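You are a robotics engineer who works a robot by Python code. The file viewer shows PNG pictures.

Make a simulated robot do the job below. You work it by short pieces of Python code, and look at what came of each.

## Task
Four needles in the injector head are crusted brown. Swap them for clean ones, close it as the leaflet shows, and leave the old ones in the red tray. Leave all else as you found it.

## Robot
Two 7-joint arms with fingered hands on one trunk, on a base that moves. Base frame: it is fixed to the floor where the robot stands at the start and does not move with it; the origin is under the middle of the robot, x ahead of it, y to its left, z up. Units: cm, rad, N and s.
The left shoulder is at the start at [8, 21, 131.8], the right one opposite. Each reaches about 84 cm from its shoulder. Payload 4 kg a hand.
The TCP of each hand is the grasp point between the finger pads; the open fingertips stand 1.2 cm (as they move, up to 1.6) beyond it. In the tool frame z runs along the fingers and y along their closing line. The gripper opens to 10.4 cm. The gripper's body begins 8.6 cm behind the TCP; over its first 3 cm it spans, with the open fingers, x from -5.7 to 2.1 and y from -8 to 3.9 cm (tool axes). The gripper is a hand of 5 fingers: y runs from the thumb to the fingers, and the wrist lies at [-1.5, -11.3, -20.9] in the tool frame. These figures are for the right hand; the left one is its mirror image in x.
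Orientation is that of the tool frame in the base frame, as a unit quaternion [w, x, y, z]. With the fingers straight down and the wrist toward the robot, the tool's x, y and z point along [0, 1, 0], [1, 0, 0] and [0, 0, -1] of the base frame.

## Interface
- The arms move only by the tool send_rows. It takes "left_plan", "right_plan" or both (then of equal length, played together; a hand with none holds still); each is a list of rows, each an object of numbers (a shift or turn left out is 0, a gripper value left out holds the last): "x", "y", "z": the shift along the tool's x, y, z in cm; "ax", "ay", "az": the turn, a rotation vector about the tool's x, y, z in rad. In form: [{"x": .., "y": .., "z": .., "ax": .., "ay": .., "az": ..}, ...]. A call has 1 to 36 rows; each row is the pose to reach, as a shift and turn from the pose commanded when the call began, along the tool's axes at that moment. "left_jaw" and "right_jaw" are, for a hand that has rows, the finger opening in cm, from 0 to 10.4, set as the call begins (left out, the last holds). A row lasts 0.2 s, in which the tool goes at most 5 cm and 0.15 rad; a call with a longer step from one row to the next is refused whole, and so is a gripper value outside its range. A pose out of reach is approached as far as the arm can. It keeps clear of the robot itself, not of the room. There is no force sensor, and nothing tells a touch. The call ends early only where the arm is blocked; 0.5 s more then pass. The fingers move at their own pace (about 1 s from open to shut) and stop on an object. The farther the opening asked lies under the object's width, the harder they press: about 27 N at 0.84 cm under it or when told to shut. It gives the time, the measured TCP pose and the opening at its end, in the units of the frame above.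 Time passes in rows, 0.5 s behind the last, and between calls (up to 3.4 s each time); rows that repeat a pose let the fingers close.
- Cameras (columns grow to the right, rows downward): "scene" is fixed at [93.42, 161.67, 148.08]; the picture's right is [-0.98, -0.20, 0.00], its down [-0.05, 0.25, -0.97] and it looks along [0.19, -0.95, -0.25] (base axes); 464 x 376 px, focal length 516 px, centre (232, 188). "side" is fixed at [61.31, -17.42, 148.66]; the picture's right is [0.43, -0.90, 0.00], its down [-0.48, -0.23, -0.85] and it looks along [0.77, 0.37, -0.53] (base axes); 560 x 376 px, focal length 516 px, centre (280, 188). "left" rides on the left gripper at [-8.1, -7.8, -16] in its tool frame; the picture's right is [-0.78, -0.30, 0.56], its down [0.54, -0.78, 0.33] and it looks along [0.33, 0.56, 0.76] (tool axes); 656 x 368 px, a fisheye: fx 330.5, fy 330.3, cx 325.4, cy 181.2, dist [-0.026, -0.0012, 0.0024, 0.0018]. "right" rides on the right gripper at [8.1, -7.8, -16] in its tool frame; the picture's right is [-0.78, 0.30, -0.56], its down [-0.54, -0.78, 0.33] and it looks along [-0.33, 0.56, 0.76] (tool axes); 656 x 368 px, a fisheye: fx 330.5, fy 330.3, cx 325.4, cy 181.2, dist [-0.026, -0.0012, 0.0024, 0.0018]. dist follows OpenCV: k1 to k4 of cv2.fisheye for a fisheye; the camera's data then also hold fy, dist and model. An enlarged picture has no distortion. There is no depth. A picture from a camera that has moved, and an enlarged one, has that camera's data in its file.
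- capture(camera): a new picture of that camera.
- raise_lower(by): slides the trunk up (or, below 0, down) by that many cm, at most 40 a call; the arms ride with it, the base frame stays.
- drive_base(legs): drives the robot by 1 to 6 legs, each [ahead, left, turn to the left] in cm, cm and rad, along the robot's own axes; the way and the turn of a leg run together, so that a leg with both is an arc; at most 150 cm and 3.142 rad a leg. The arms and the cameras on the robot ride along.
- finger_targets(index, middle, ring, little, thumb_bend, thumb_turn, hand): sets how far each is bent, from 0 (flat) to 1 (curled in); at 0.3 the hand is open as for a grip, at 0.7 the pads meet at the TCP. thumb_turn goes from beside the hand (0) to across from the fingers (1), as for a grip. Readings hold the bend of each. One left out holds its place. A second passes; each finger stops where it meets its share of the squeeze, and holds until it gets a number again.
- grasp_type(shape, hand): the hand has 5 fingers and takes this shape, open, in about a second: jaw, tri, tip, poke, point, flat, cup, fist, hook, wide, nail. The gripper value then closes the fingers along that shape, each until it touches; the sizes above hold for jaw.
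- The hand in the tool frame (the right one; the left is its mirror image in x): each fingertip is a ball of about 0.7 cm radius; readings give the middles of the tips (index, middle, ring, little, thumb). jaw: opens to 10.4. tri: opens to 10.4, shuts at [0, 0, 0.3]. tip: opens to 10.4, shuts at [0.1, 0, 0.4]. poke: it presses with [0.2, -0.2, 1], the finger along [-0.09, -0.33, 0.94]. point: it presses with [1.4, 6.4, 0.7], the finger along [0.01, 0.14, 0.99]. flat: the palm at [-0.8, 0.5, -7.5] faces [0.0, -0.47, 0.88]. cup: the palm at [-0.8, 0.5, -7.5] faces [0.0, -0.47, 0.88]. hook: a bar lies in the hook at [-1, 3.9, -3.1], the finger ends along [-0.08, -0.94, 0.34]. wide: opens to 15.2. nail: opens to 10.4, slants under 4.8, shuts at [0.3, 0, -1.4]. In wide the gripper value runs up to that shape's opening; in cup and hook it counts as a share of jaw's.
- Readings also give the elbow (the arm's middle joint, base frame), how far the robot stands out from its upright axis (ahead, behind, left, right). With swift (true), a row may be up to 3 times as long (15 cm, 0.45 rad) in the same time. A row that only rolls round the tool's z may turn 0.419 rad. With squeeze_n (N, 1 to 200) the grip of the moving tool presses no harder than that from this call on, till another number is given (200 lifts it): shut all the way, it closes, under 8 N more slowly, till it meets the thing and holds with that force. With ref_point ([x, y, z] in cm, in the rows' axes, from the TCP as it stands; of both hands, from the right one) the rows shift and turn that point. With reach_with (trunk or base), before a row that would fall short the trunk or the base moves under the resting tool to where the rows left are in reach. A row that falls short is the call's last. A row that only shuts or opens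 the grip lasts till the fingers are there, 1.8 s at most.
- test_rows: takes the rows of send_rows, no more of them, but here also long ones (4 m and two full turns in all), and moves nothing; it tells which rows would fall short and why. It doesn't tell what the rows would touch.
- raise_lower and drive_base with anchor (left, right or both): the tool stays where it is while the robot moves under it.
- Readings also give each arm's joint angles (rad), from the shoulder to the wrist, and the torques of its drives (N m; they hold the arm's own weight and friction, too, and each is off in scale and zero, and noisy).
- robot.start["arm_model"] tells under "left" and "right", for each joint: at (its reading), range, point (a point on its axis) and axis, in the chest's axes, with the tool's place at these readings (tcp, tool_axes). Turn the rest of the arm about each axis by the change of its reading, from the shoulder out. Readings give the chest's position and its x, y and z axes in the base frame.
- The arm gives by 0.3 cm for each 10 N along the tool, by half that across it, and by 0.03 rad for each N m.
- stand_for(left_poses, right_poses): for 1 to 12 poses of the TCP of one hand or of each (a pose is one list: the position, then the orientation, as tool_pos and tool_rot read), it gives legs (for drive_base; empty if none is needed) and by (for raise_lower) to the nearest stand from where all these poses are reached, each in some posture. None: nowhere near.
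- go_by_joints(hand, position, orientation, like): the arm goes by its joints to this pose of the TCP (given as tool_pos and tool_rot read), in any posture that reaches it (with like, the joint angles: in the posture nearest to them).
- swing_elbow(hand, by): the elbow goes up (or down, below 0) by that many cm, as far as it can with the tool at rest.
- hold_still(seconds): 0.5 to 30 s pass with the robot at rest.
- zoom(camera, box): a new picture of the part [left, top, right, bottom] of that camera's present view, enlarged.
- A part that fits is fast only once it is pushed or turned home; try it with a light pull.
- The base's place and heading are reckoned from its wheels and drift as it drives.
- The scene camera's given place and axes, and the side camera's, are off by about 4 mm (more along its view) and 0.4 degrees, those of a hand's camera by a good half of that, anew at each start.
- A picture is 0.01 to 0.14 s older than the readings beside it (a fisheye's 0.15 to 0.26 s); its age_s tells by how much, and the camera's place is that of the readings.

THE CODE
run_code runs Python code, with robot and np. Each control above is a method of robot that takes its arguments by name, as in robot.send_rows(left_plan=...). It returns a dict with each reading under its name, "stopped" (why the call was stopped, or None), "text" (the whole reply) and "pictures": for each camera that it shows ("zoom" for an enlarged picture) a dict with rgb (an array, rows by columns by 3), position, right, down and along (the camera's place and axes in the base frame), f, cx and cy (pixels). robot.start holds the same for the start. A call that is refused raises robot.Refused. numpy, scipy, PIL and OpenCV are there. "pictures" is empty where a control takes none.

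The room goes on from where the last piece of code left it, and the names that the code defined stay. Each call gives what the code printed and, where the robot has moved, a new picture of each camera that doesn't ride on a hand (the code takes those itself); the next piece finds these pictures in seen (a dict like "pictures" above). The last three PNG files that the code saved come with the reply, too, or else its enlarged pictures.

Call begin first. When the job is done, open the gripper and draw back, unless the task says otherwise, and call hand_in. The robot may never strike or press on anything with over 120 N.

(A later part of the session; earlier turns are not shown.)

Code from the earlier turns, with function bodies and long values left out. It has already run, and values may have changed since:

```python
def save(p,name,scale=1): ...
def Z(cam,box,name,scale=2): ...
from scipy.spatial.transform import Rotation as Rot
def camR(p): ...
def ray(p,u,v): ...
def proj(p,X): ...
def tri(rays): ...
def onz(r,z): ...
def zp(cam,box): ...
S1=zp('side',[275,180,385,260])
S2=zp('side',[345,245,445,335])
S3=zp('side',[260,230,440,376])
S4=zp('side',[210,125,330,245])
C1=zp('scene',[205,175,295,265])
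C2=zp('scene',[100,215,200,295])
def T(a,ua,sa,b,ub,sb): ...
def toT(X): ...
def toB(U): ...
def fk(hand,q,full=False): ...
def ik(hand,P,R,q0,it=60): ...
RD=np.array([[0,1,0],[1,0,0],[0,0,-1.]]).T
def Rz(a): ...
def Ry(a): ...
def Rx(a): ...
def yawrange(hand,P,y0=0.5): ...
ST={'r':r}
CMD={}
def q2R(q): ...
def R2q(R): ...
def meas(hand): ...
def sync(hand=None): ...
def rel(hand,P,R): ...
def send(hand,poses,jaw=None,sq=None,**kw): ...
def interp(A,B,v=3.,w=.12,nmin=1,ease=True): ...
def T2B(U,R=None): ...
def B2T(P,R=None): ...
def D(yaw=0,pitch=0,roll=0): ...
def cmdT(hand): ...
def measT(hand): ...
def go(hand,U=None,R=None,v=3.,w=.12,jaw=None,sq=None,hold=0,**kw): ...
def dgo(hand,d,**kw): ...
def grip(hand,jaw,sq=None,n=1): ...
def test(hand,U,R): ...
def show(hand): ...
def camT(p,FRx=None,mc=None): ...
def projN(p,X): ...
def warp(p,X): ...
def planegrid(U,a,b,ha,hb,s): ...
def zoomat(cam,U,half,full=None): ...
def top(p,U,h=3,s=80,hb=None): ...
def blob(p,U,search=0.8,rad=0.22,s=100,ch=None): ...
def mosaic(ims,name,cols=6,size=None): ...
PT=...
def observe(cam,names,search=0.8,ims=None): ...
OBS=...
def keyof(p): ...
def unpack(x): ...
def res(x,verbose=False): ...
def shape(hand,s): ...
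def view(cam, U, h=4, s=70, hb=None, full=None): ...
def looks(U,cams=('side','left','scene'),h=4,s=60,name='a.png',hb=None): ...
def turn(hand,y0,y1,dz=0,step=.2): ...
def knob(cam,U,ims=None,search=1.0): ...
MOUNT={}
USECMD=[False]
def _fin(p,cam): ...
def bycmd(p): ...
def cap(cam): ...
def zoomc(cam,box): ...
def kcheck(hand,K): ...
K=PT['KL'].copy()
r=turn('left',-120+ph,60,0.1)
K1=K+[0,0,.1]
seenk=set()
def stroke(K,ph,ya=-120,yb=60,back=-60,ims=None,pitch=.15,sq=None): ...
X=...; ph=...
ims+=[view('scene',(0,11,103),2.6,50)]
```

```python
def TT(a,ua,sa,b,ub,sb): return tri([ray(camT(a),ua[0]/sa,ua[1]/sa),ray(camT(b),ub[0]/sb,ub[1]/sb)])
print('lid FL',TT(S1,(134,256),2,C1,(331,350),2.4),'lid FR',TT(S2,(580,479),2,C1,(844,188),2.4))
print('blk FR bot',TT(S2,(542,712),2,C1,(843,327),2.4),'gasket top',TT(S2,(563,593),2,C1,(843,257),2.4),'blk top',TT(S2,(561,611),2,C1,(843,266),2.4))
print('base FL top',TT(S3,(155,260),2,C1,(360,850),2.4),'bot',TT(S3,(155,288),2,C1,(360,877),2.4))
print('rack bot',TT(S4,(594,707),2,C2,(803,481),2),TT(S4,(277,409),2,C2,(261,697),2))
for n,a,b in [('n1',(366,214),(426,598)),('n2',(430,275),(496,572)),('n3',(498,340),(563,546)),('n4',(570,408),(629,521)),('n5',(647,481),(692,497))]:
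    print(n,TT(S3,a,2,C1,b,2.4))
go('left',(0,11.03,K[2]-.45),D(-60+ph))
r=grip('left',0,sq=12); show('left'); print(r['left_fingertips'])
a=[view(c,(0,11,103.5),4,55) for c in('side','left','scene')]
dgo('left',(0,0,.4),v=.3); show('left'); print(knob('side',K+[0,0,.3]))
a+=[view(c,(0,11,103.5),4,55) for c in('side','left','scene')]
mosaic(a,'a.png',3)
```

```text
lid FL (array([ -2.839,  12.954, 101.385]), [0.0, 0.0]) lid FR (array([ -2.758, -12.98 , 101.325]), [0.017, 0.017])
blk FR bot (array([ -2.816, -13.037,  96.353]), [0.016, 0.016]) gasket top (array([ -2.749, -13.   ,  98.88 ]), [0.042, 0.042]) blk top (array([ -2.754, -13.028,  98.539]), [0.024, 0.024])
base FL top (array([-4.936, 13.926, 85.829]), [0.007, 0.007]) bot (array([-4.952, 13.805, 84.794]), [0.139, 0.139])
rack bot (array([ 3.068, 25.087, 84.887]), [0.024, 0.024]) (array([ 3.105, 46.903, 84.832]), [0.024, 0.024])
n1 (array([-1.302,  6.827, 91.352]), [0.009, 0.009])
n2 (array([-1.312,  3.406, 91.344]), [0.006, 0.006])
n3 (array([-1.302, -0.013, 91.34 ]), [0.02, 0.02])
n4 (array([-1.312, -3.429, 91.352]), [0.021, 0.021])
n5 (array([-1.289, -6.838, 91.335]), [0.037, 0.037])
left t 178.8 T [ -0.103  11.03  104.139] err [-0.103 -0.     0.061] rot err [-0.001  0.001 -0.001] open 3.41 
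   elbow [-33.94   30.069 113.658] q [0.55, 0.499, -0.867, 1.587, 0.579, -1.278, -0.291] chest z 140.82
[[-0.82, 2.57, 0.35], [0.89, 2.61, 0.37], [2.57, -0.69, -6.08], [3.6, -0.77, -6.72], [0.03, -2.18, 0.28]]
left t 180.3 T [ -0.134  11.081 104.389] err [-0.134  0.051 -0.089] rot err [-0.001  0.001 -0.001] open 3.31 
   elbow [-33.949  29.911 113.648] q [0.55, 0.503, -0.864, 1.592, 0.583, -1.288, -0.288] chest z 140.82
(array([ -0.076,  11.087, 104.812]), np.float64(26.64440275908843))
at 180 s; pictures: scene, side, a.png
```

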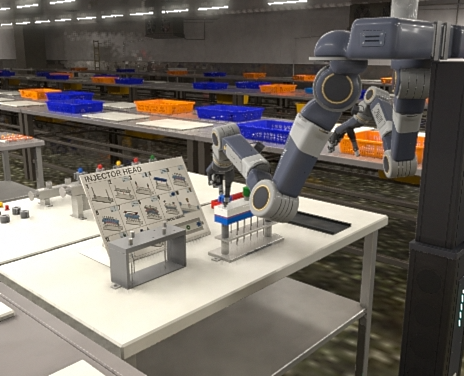

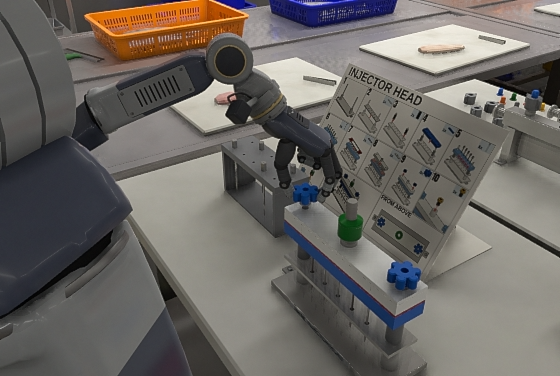

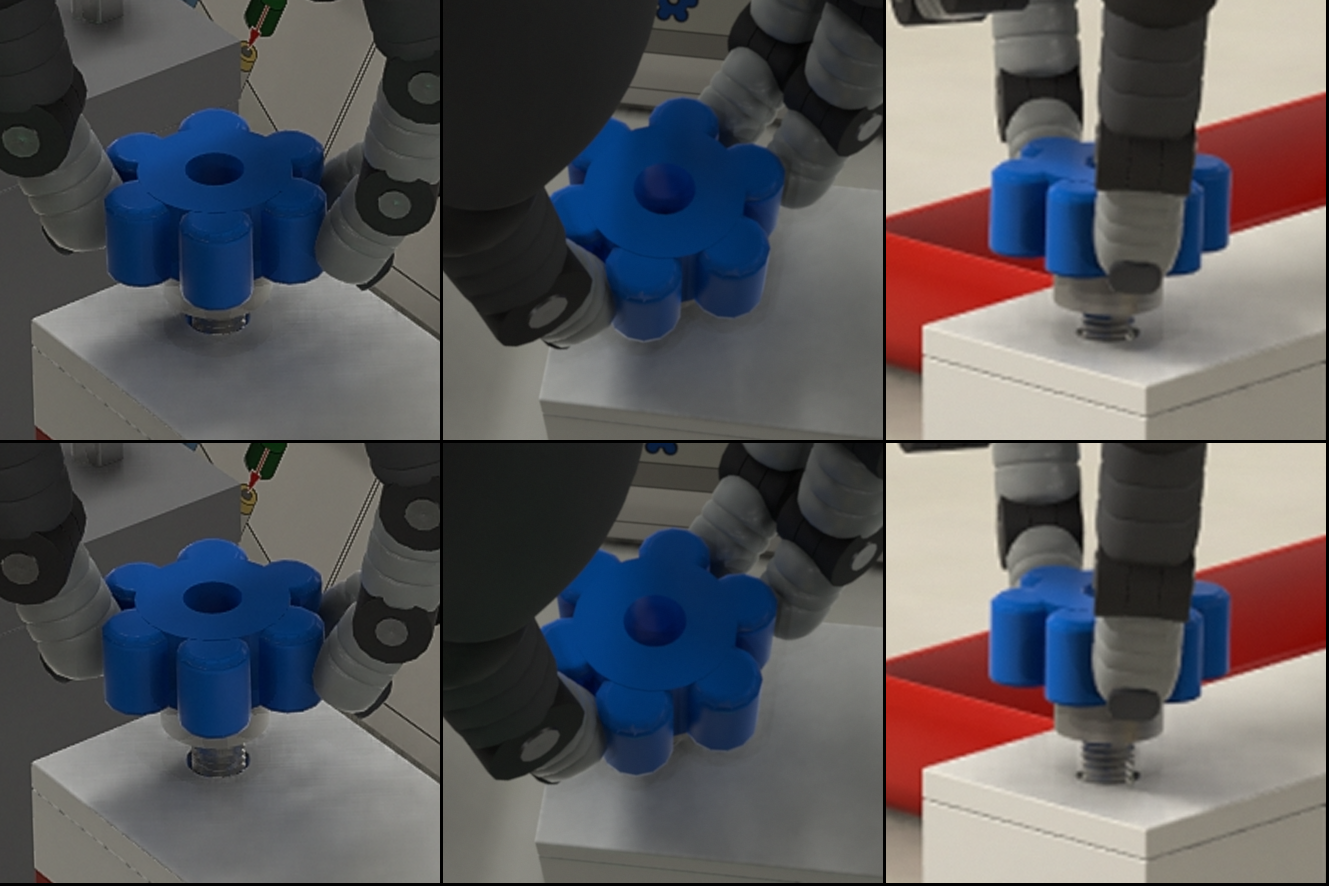

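```python
dgo('left',(0,0,1.5),v=.5); dgo('left',(0,0,3),v=1.5)
a=[view(c,(0,11,104.5),5,44) for c in('side','left','scene')]
go('left',(-10,33,108),v=3); go('left',(-10,33,87.8),v=3); show('left')
a+=[view(c,(-10,33,87),4,55) for c in('side','left','scene')]
mosaic(a,'a.png',3)
```

```text
left t 189.2 T [-10.221  32.965  87.885] err [-0.221 -0.035  0.085] rot err [-0.001  0.001 -0.001] open 3.33 
   elbow [-44.539  26.002 110.792] q [1.215, 0.19, -0.724, 1.292, 0.763, -1.241, -1.349] chest z 140.77
at 189 s; pictures: scene, side, a.png
```

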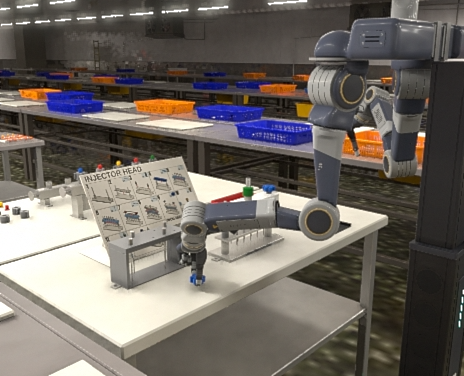

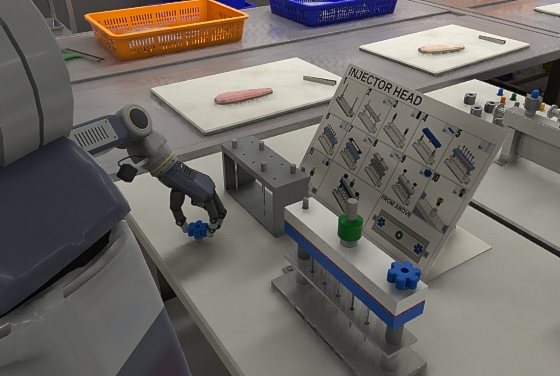

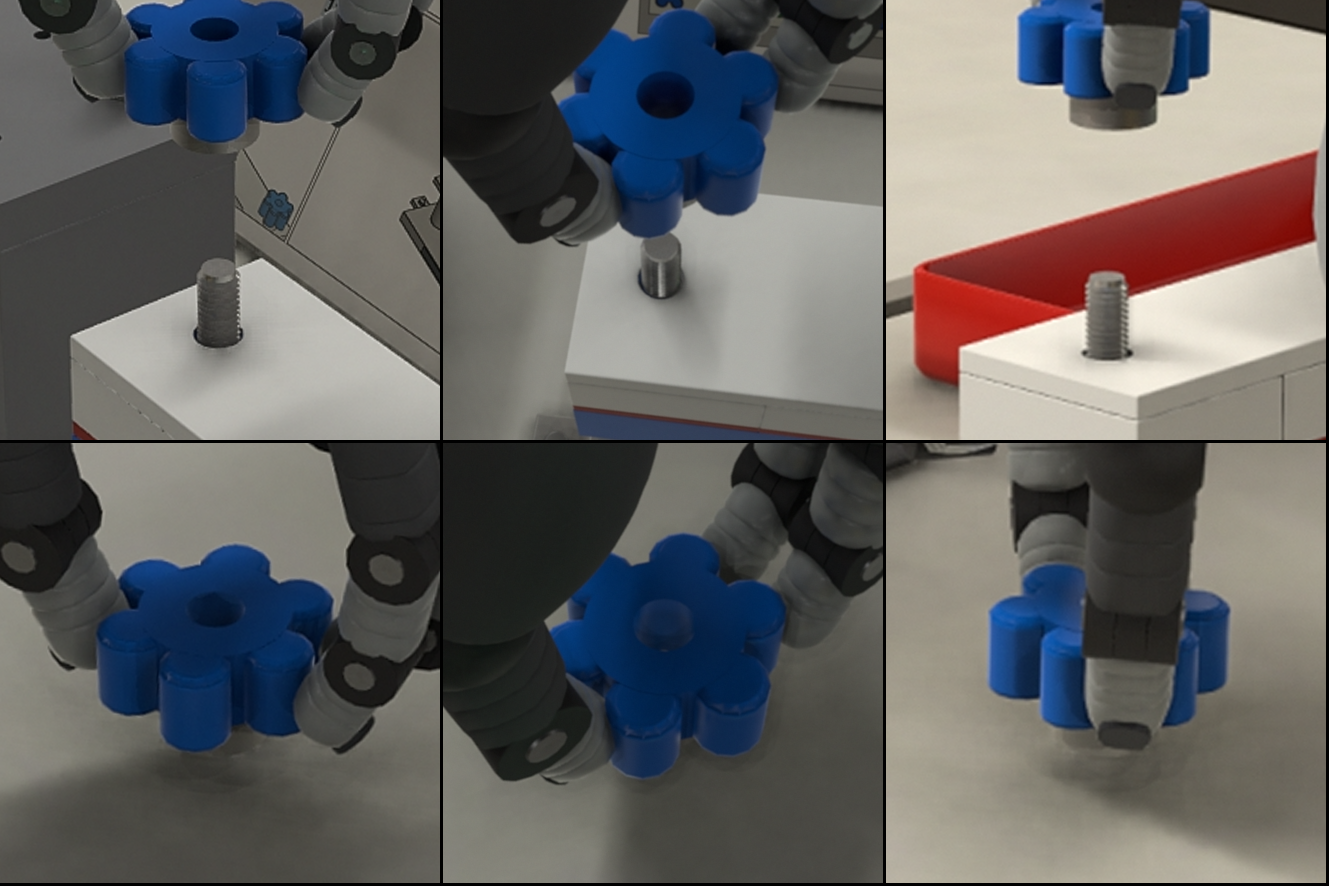

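```python
go('left',(-10,33,86.9),v=.4); show('left')
KL_place=cmdT('left')
grip('left',6.0); dgo('left',(0,0,6),v=2)
a=[view(c,(-10,33,86.5),4,55) for c in('side','left','scene')]
go('left',(-10,28,114),v=4)
print(test('left',(0,-11.03,103.5),D(-120)))
go('left',(0,-11.03,114),D(-60),v=4); show('left')
go('left',(0,-11.03,103.5),v=2); show('left')
a+=[view(c,(0,-11,103.5),5,44) for c in('side','left','scene')]
mosaic(a,'a.png',3)
print(kcheck('left',PT['KR']))
ps=[T2B((0,-11.03,103.5),D(y)) for y in range(-60,61,10)]
print(robot.test_rows(left_plan=[rel('left',*p) for p in ps])['text'])
```

```text
left t 190.5 T [-9.93  32.908 86.814] err [ 0.07  -0.092 -0.086] rot err [-0.001  0.001 -0.001] open 3.34 
   elbow [-44.187  26.194 110.891] q [1.204, 0.194, -0.724, 1.258, 0.771, -1.213, -1.365] chest z 140.77
every row is in reach
left fingertips at the last pose, as now bent (base frame): [[110.2, -10.9, 103.4], [111.1, -12.5, 103.4], [115.7, -11.8, 109.4], [116.3, -12.7, 109.9], [117.3, -8.1, 103.5]]
left t 199.5 T [ -0.053 -11.111 114.162] err [-0.053 -0.081  0.162] rot err [0.001 0.002 0.005] open 6.03 
   elbow [-20.331  22.114 122.565] q [-0.063, 0.972, -0.836, 1.286, 0.796, -1.311, -0.117] chest z 140.73
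left t 201.7 T [ -0.059 -10.897 103.542] err [-0.059  0.133  0.042] rot err [-0.002  0.003  0.005] open 6.03 
   elbow [-23.644  22.77  119.087] q [-0.054, 0.806, -0.899, 1.152, 0.742, -1.068, -0.229] chest z 140.76
(array([ 0.168,  0.182, -0.   ]), array([ 0.162,  0.038, -0.   ]))
every row is in reach
left fingertips at the last pose, as now bent (base frame): [[117.6, -8.9, 103.4], [116.7, -7.4, 103.4], [112.1, -8.1, 109.4], [111.5, -7.1, 109.9], [110.6, -11.7, 103.5]]
at 202 s; pictures: scene, side, a.png
```

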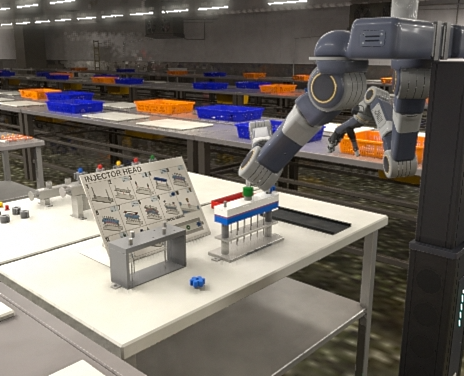

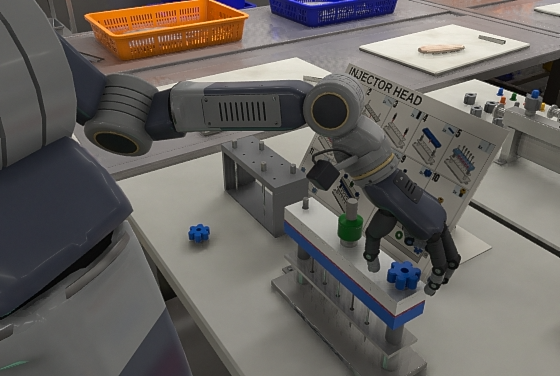

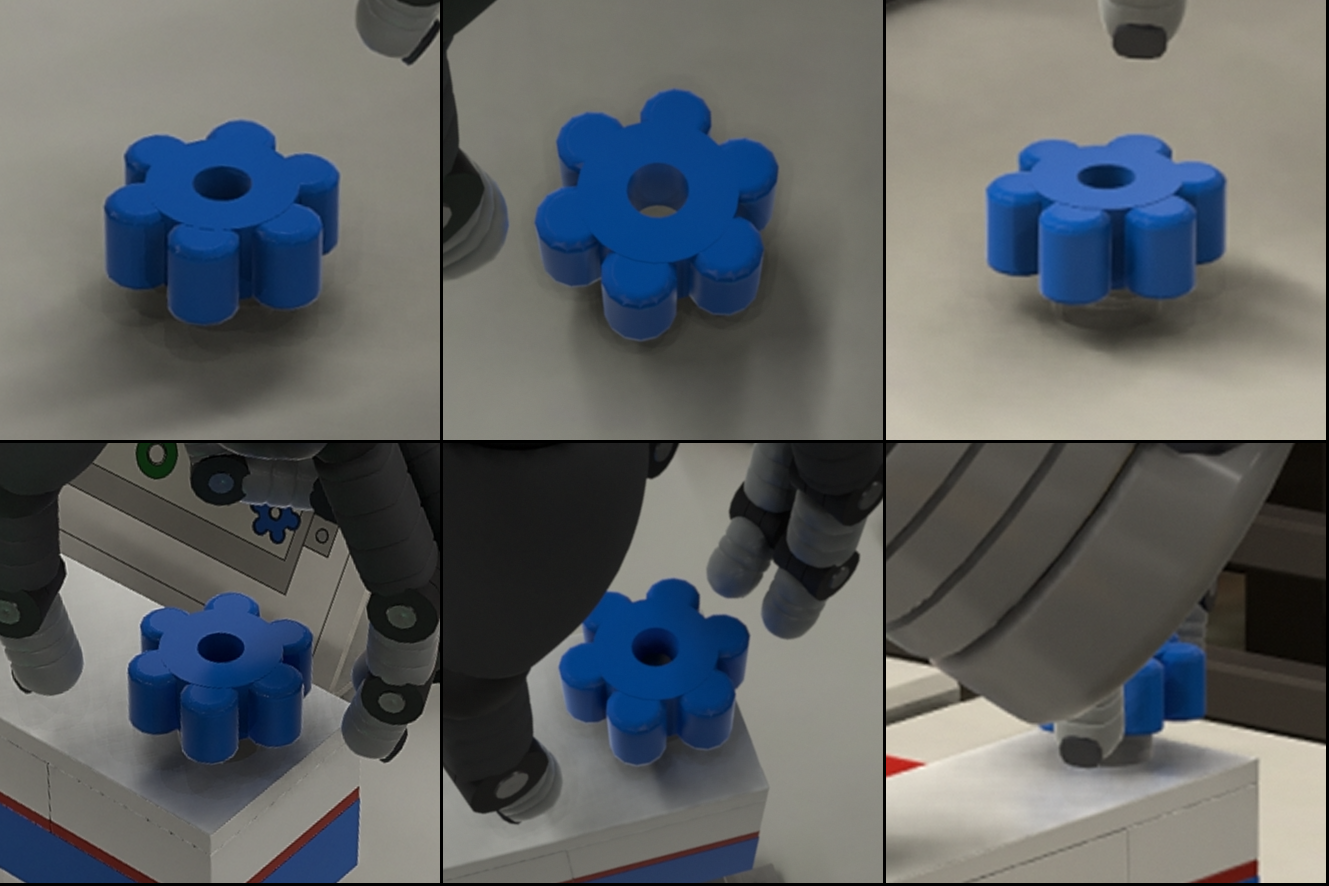

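```python
go('left',(0.05,-11.0,103.5))
K=PT['KR'].copy(); ph=0; ims=[]
for i in range(5):
    z0=K[2]; X,ph=stroke(K,ph,yb=55,ims=ims,sq=200 if i==0 else 20); K[2]=X[2]
    if abs(K[2]-z0-.07)>.035: break
show('left')
mosaic(ims,'a.png',5)
```

```text
knob [ -0.003 -11.026 104.033] -3.7 err [0.275 0.127 0.058] [-0.003 -0.003 -0.003] 2.7 t 214.7
knob [ -0.004 -11.025 104.101] -0.2 err [0.086 0.187 0.264] [-0.001 -0.005  0.005] 2.99 t 227.3
knob [ -0.004 -11.025 104.175] -4.6 err [0.109 0.225 0.168] [-0.001 -0.005  0.002] 3.02 t 238.8
knob [ -0.004 -11.025 104.258] -0.5 err [ 0.124 -0.048  0.192] [-0.003 -0.009  0.002] 3.05 t 251.1
knob [ -0.005 -11.024 104.33 ] -3.2 err [ 0.058 -0.017  0.101] [ 0.003 -0.005  0.005] 3.15 t 262.5
left t 262.5 T [ -0.057 -10.977 104.192] err [-0.107  0.023  0.311] rot err [-0.007 -0.     0.003] open 5.98 
   elbow [-22.165  23.922 120.784] q [0.009, 0.869, -1.044, 1.169, 0.827, -1.025, -0.166] chest z 140.76
at 262 s; pictures: scene, side, a.png
```

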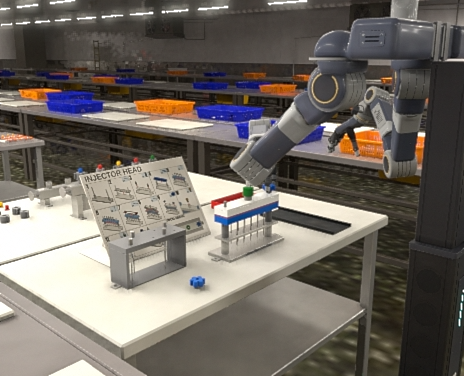

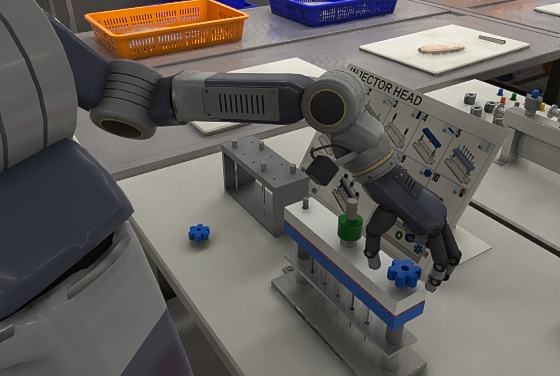

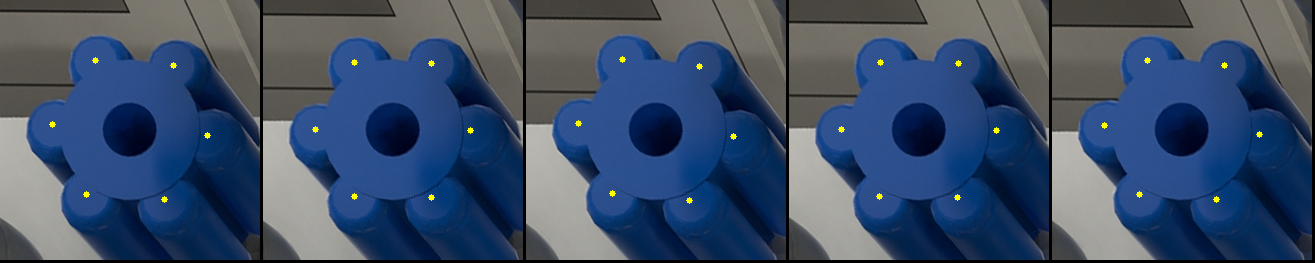

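```python
ims=[]
for i in range(5):
    z0=K[2]; X,ph=stroke(K,ph,yb=55,ims=ims,sq=14); K[2]=X[2]
    if abs(K[2]-z0-.075)>.035: break
show('left')
go('left',(0.05,-11.0,K[2]-.55),D(-60+ph))
r=grip('left',0,sq=12); show('left'); print(r['left_fingertips'])
a=[view(c,(0,-11,103.5),4,55) for c in('side','left')]
dgo('left',(0,0,.4),v=.3); show('left'); print(knob('side',K+[0,0,.3]))
a+=[view(c,(0,-11,103.5),4,55) for c in('side','left')]
mosaic(a,'a.png',2)
```

```text
knob [ -0.006 -11.022 104.403] -2.8 err [0.271 0.172 0.217] [ 0.001 -0.001  0.002] 3.01 t 274.2
knob [ -0.005 -11.024 104.474] -5.6 err [0.068 0.235 0.214] [-0.001 -0.005  0.005] 2.98 t 285.4
knob [ -0.005 -11.023 104.552] -1.1 err [0.136 0.183 0.152] [-0.007 -0.009  0.002] 3.04 t 297.5
knob [ -0.01  -11.018 104.525] -1.9 err [0.147 0.049 0.176] [ 0.003 -0.011  0.   ] 3.13 t 309.1
left t 309.1 T [ -0.008 -10.865 104.312] err [-0.058  0.135  0.136] rot err [-0.006 -0.002  0.001] open 5.93 
   elbow [-20.717  25.218 122.602] q [0.045, 0.937, -1.173, 1.169, 0.908, -0.977, -0.11] chest z 140.84
left t 311.7 T [ -0.021 -11.073 104.102] err [-0.071 -0.073  0.127] rot err [-0.004  0.002  0.004] open 3.37 
   elbow [-20.717  25.218 122.602] q [0.044, 0.939, -1.171, 1.155, 0.935, -0.974, -0.161] chest z 140.84
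[[-0.88, 2.51, 0.46], [0.85, 2.49, 0.42], [2.47, -0.75, -6.09], [3.54, -0.78, -6.65], [-0.02, -2.23, 0.28]]
left t 312.7 T [ -0.045 -10.958 104.322] err [-0.095  0.042 -0.053] rot err [-0.004  0.002  0.006] open 3.37 
   elbow [-20.975  25.295 122.302] q [0.045, 0.942, -1.169, 1.159, 0.935, -0.981, -0.157] chest z 140.84
(array([ -0.049, -10.971, 104.905]), np.float64(1.055741572722411))
at 313 s; pictures: scene, side, a.png
```

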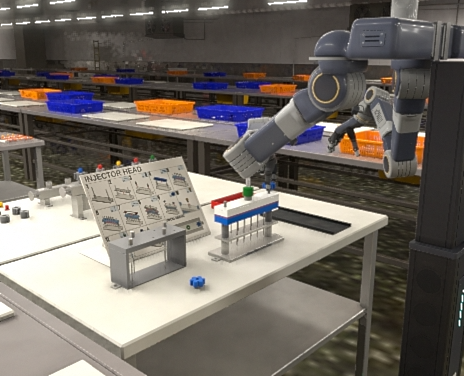

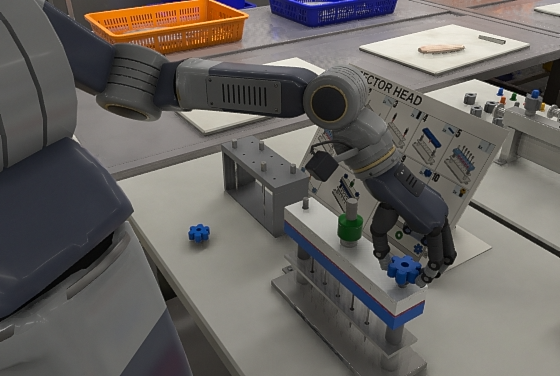

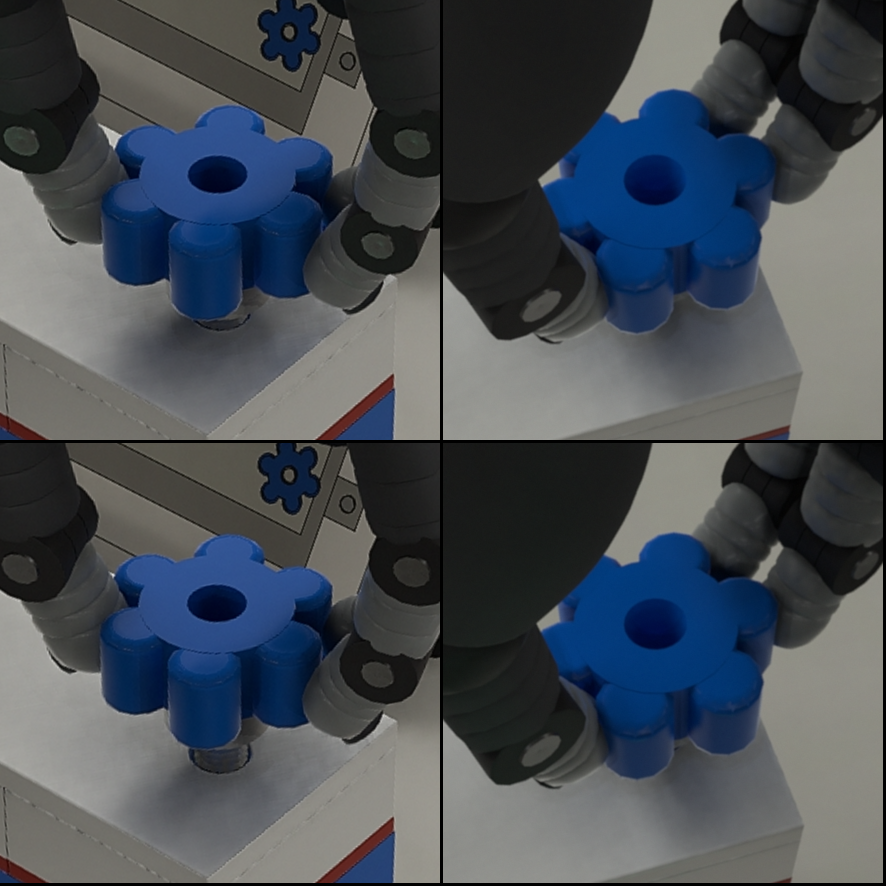

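```python
dgo('left',(0,0,1.5),v=.5); dgo('left',(0,0,7),v=2)
go('left',(-11,-5,114),v=3); go('left',(-11,23,112),D(-40),v=4); go('left',(-11,23,87.6),v=3)
go('left',(-11,23,86.8),v=.4); show('left'); KR_place=cmdT('left')
grip('left',6.0); dgo('left',(0,0,6),v=2)
go('left',(-10,26,114),v=4); show('left')
mosaic([view('side',(-10,28,86.5),8,35),view('scene',(-10,28,86.5),8,35)],'a.png',2)
```

```text
left t 324.8 T [-11.172  22.843  86.886] err [-0.172 -0.157  0.086] rot err [-0.001  0.001 -0.001] open 3.33 
   elbow [-47.533  37.641 115.472] q [1.637, 0.541, -1.955, 1.436, 0.984, -0.731, -0.777] chest z 140.73
left t 330.1 T [-10.201  26.017 114.042] err [-0.201  0.017  0.042] rot err [-0.003 -0.    -0.001] open 5.89 
   elbow [-43.215  46.029 122.94 ] q [1.424, 0.958, -1.381, 1.976, 1.243, -1.33, -0.312] chest z 140.81
at 330 s; pictures: scene, side, a.png
```

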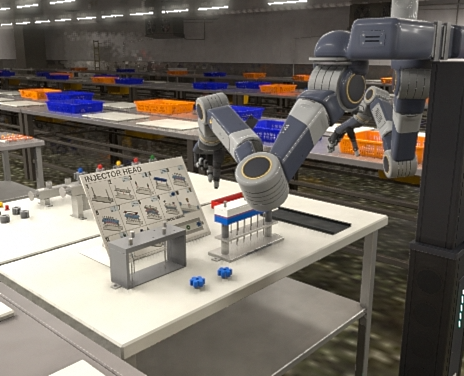

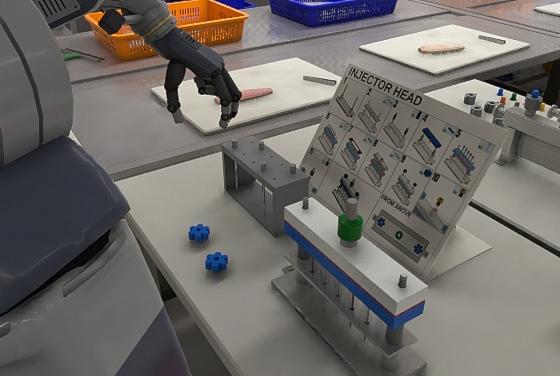

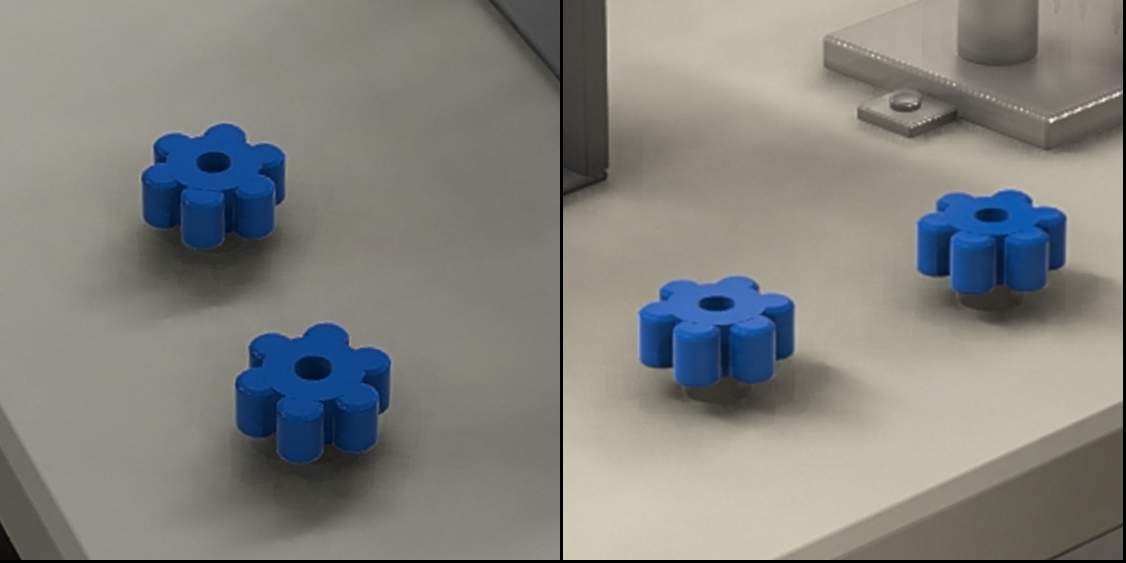

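```python
RL=D(0,0,-25); print(RL[:,2])
grip('left',8.6)
go('left',(0,1.5,114),RL,v=4); show('left')
go('left',(0,.8,104),v=2); show('left')
looks((0,0,105),h=7,s=36,name='a.png')
```

```text
[ 0.    -0.423 -0.906]
left t 334.0 T [ -0.055   1.64  114.159] err [-0.055  0.14   0.159] rot err [-0.004 -0.002  0.002] open 8.43 
   elbow [-26.778  34.358 119.728] q [0.525, 0.824, -1.208, 1.763, 0.541, -1.258, 1.061] chest z 140.66
left t 335.9 T [ -0.14    0.892 103.989] err [-0.14   0.092 -0.011] rot err [-0.004 -0.002  0.002] open 8.43 
   elbow [-31.421  33.24  116.243] q [0.595, 0.635, -1.365, 1.609, 0.377, -0.995, 1.021] chest z 140.87
at 336 s; pictures: scene, side, a.png
```

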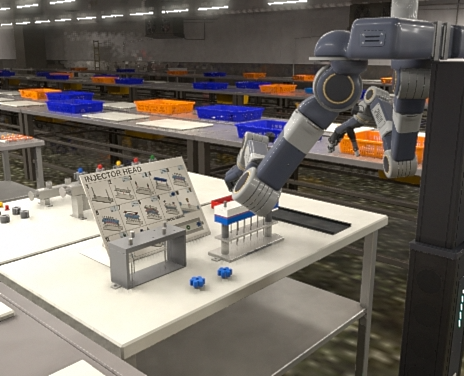

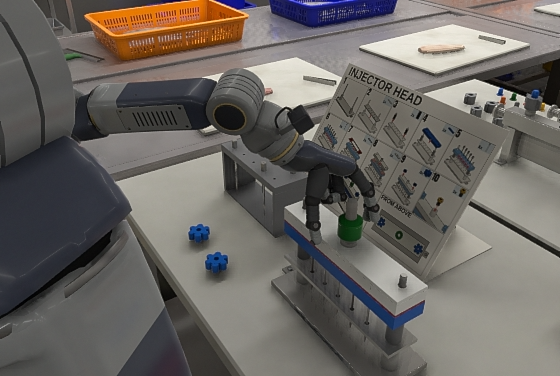

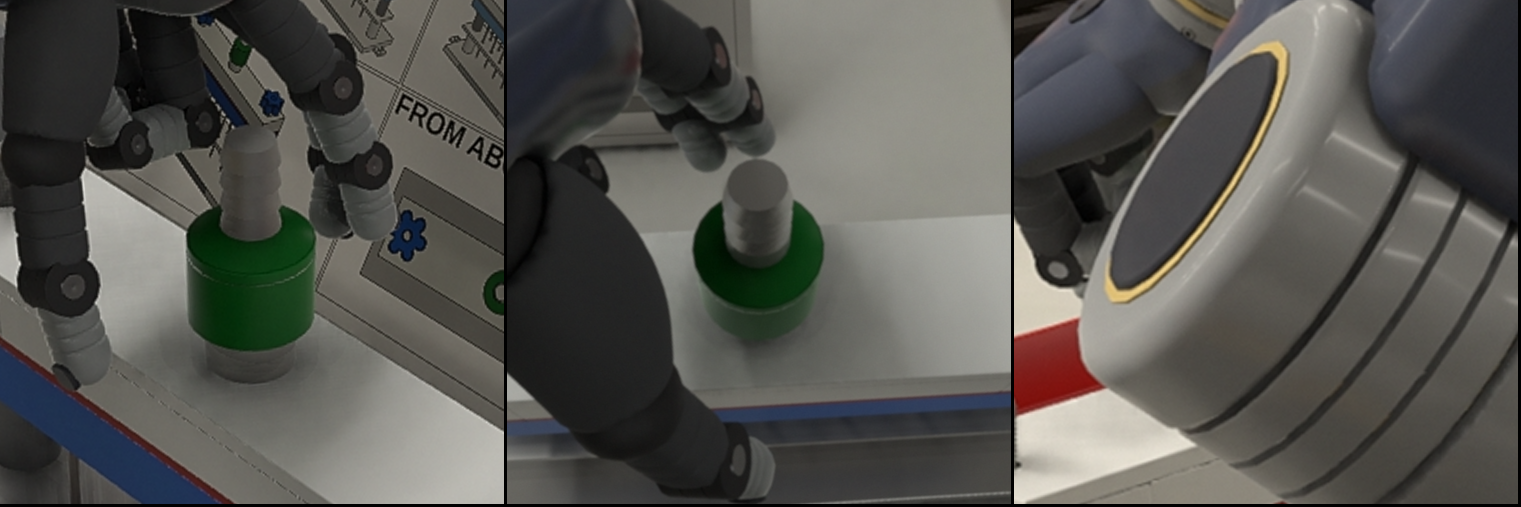

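```python
def swing(hand,by):
    r=robot.swing_elbow(hand=hand,by=by); ST['r']=r; print(r['stopped']); show(hand)
swing('left',12)
go('left',(0.05,.35,100.55),v=1); show('left')
looks((0,0,103),h=7,s=36,name='a.png')
```

```text
None
left t 337.3 T [ -0.143   0.878 104.019] err [-0.143  0.078  0.019] rot err [-0.004 -0.002  0.002] open 8.43 
   elbow [-23.256  38.472 127.83 ] q [0.583, 1.105, -1.82, 1.611, 0.49, -0.792, 1.573] chest z 140.86
left t 338.9 T [  0.      0.366 100.54 ] err [-0.05   0.016 -0.01 ] rot err [-0.004 -0.002  0.002] open 8.43 
   elbow [-23.438  37.633 125.771] q [0.557, 1.038, -1.85, 1.52, 0.415, -0.73, 1.593] chest z 140.74
at 339 s; pictures: scene, side, a.png
```

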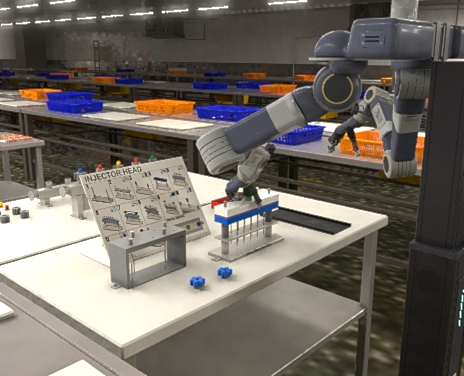

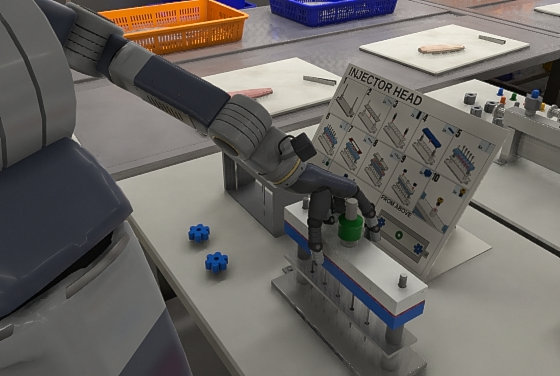

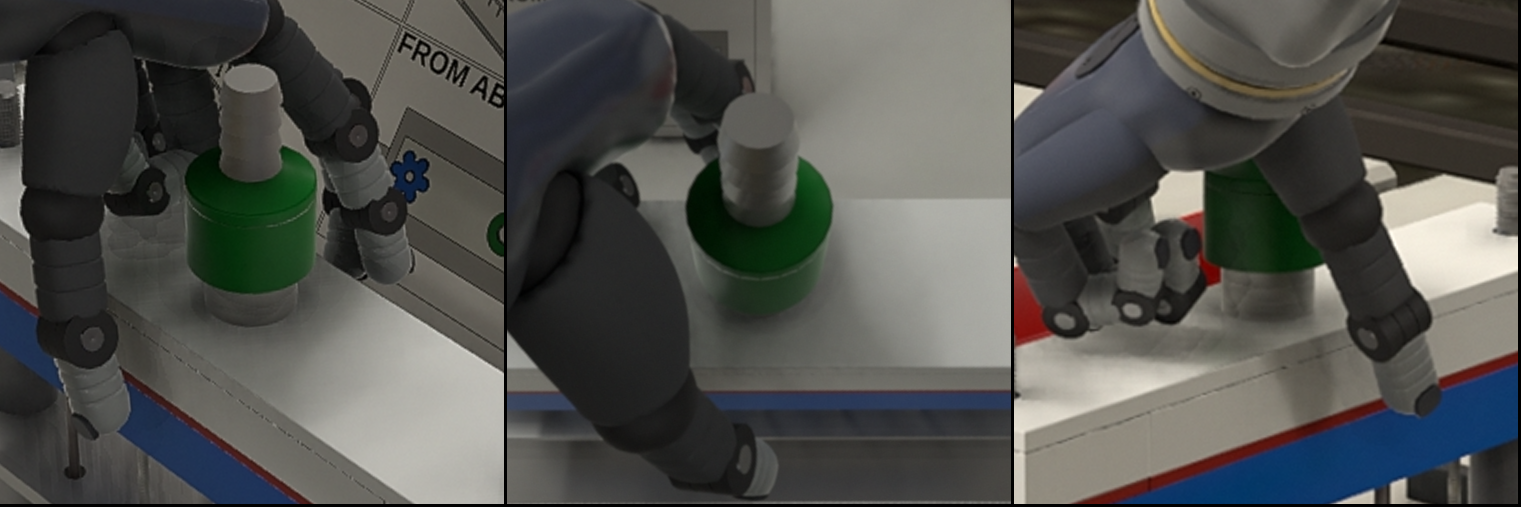

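```python
r=grip('left',0,sq=200); show('left'); print(r['left_fingertips'],r['left_joint torques'])
LID_grasp=cmdT('left')
r=dgo('left',(0,0,1.0),v=.4); show('left'); print(r['left_fingertips'],r['left_joint torques'])
mosaic([view('side',(0,0,101),13,45,8.5),view('scene',(0,0,101),13,45,7)],'a.png',1)
```

```text
left t 340.6 T [  0.036   0.365 100.56 ] err [-0.014  0.015  0.01 ] rot err [-0.004 -0.002  0.002] open 5.21 
   elbow [-23.438  37.633 125.771] q [0.557, 1.038, -1.85, 1.522, 0.415, -0.73, 1.595] chest z 140.74
[[-0.86, 3.3, 0.38], [0.92, 3.37, 0.4], [2.53, -0.64, -5.57], [3.55, -0.77, -6.28], [-0.01, -3.23, 0.28]] [-0.02, 9.33, 4.8, 4.12, -0.42, 0.47, -0.02]
left t 341.9 T [ -0.055   0.497 101.74 ] err [-0.105  0.147  0.19 ] rot err [-0.004 -0.002  0.002] open 4.56 
   elbow [-23.424  37.478 126.151] q [0.56, 1.056, -1.838, 1.55, 0.436, -0.756, 1.587] chest z 140.74
[[-0.8, 3.42, 0.43], [0.92, 3.37, 0.4], [2.49, -0.5, -6.54], [3.66, -0.56, -6.99], [-0.06, -3.18, 0.34]] [0.3, 10.62, 6.54, 4.57, -0.73, 1.04, 0.08]
at 342 s; pictures: scene, side, a.png
```

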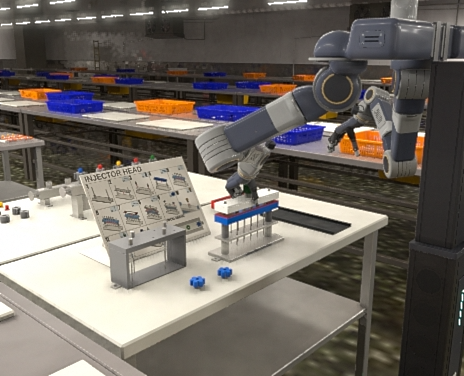

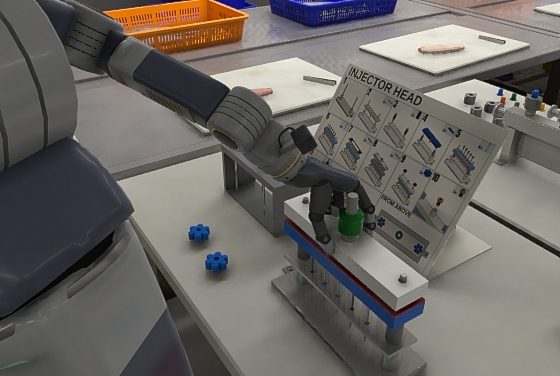

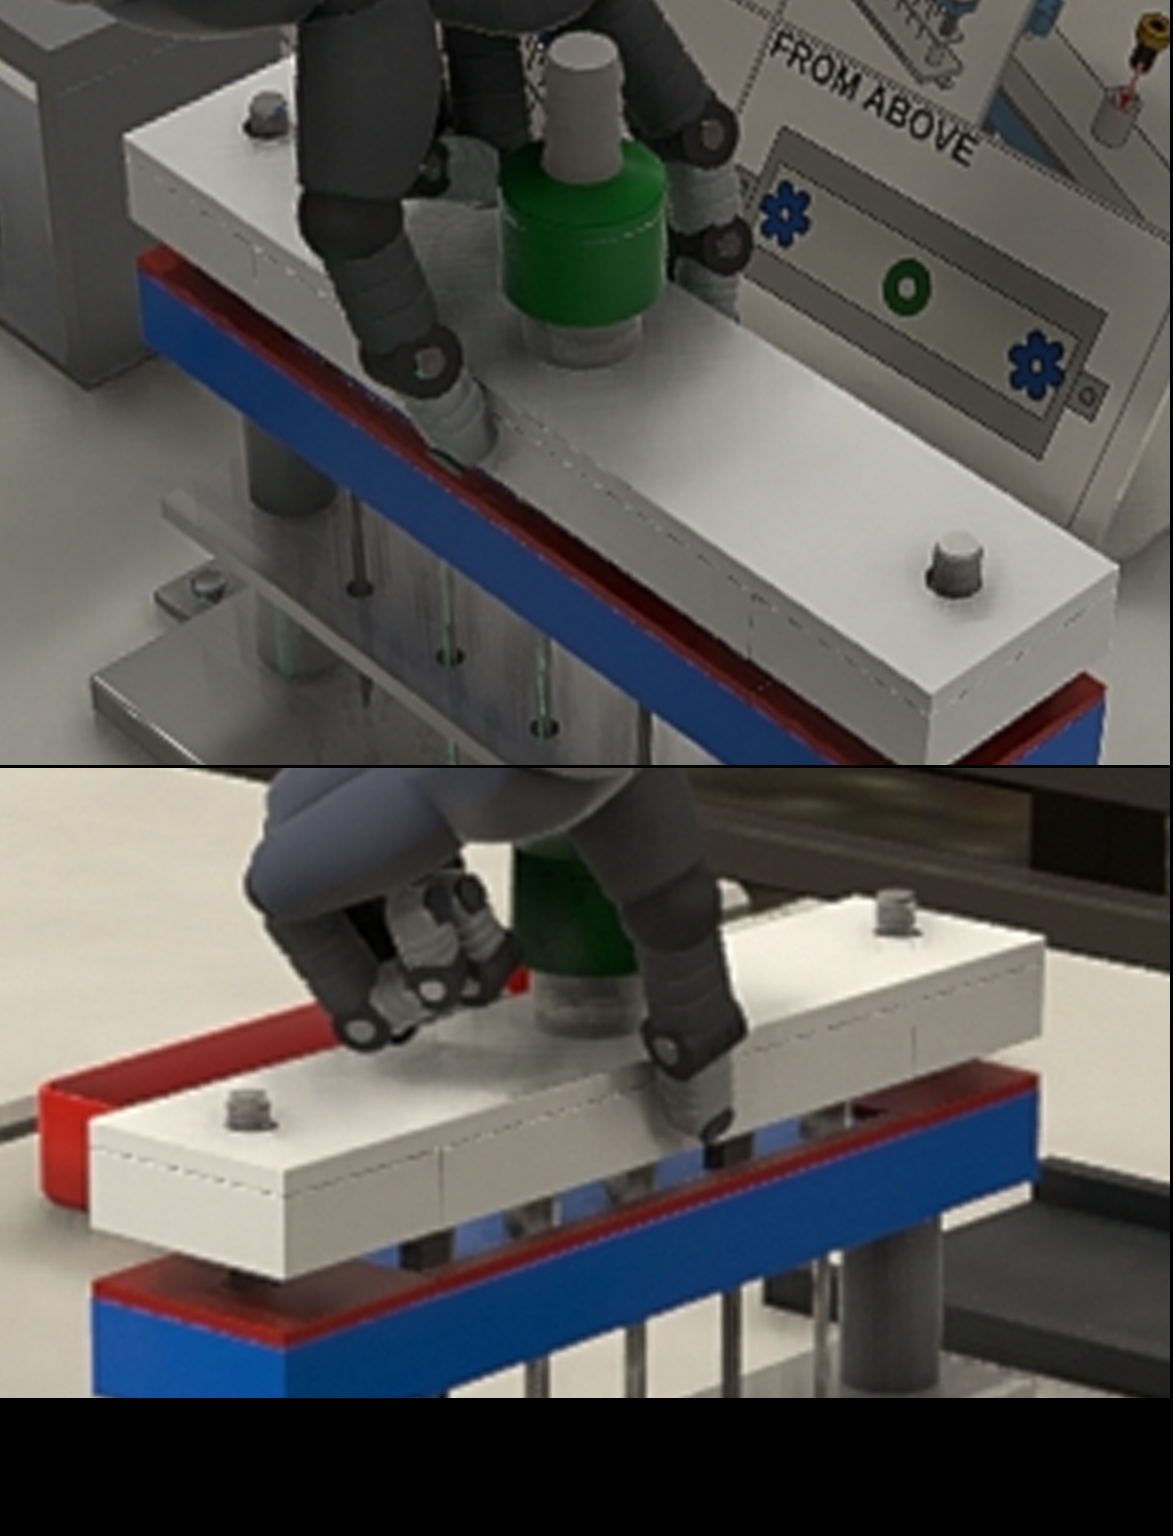

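```python
r=dgo('left',(0,0,4.0),v=.6); r=dgo('left',(0,0,1.5),v=1); show('left'); print(r['left_fingertips'],r['left_joint torques'])
mosaic([view('side',(0,0,103),14,40,10),view('scene',(0,0,103),14,40,7)],'a.png',1)
```

```text
left t 345.3 T [ -0.044   0.378 107.31 ] err [-0.094  0.028  0.26 ] rot err [-0.004 -0.002  0.002] open 4.51 
   elbow [-22.443  38.583 129.189] q [0.564, 1.162, -1.77, 1.658, 0.56, -0.857, 1.56] chest z 140.91
[[-0.81, 3.24, 0.42], [0.9, 3.31, 0.33], [2.49, -0.5, -6.54], [3.66, -0.56, -6.99], [-0.06, -3.18, 0.34]] [0.31, 10.32, 7.09, 3.97, -0.74, 1.08, 0.07]
at 345 s; pictures: scene, side, a.png
```

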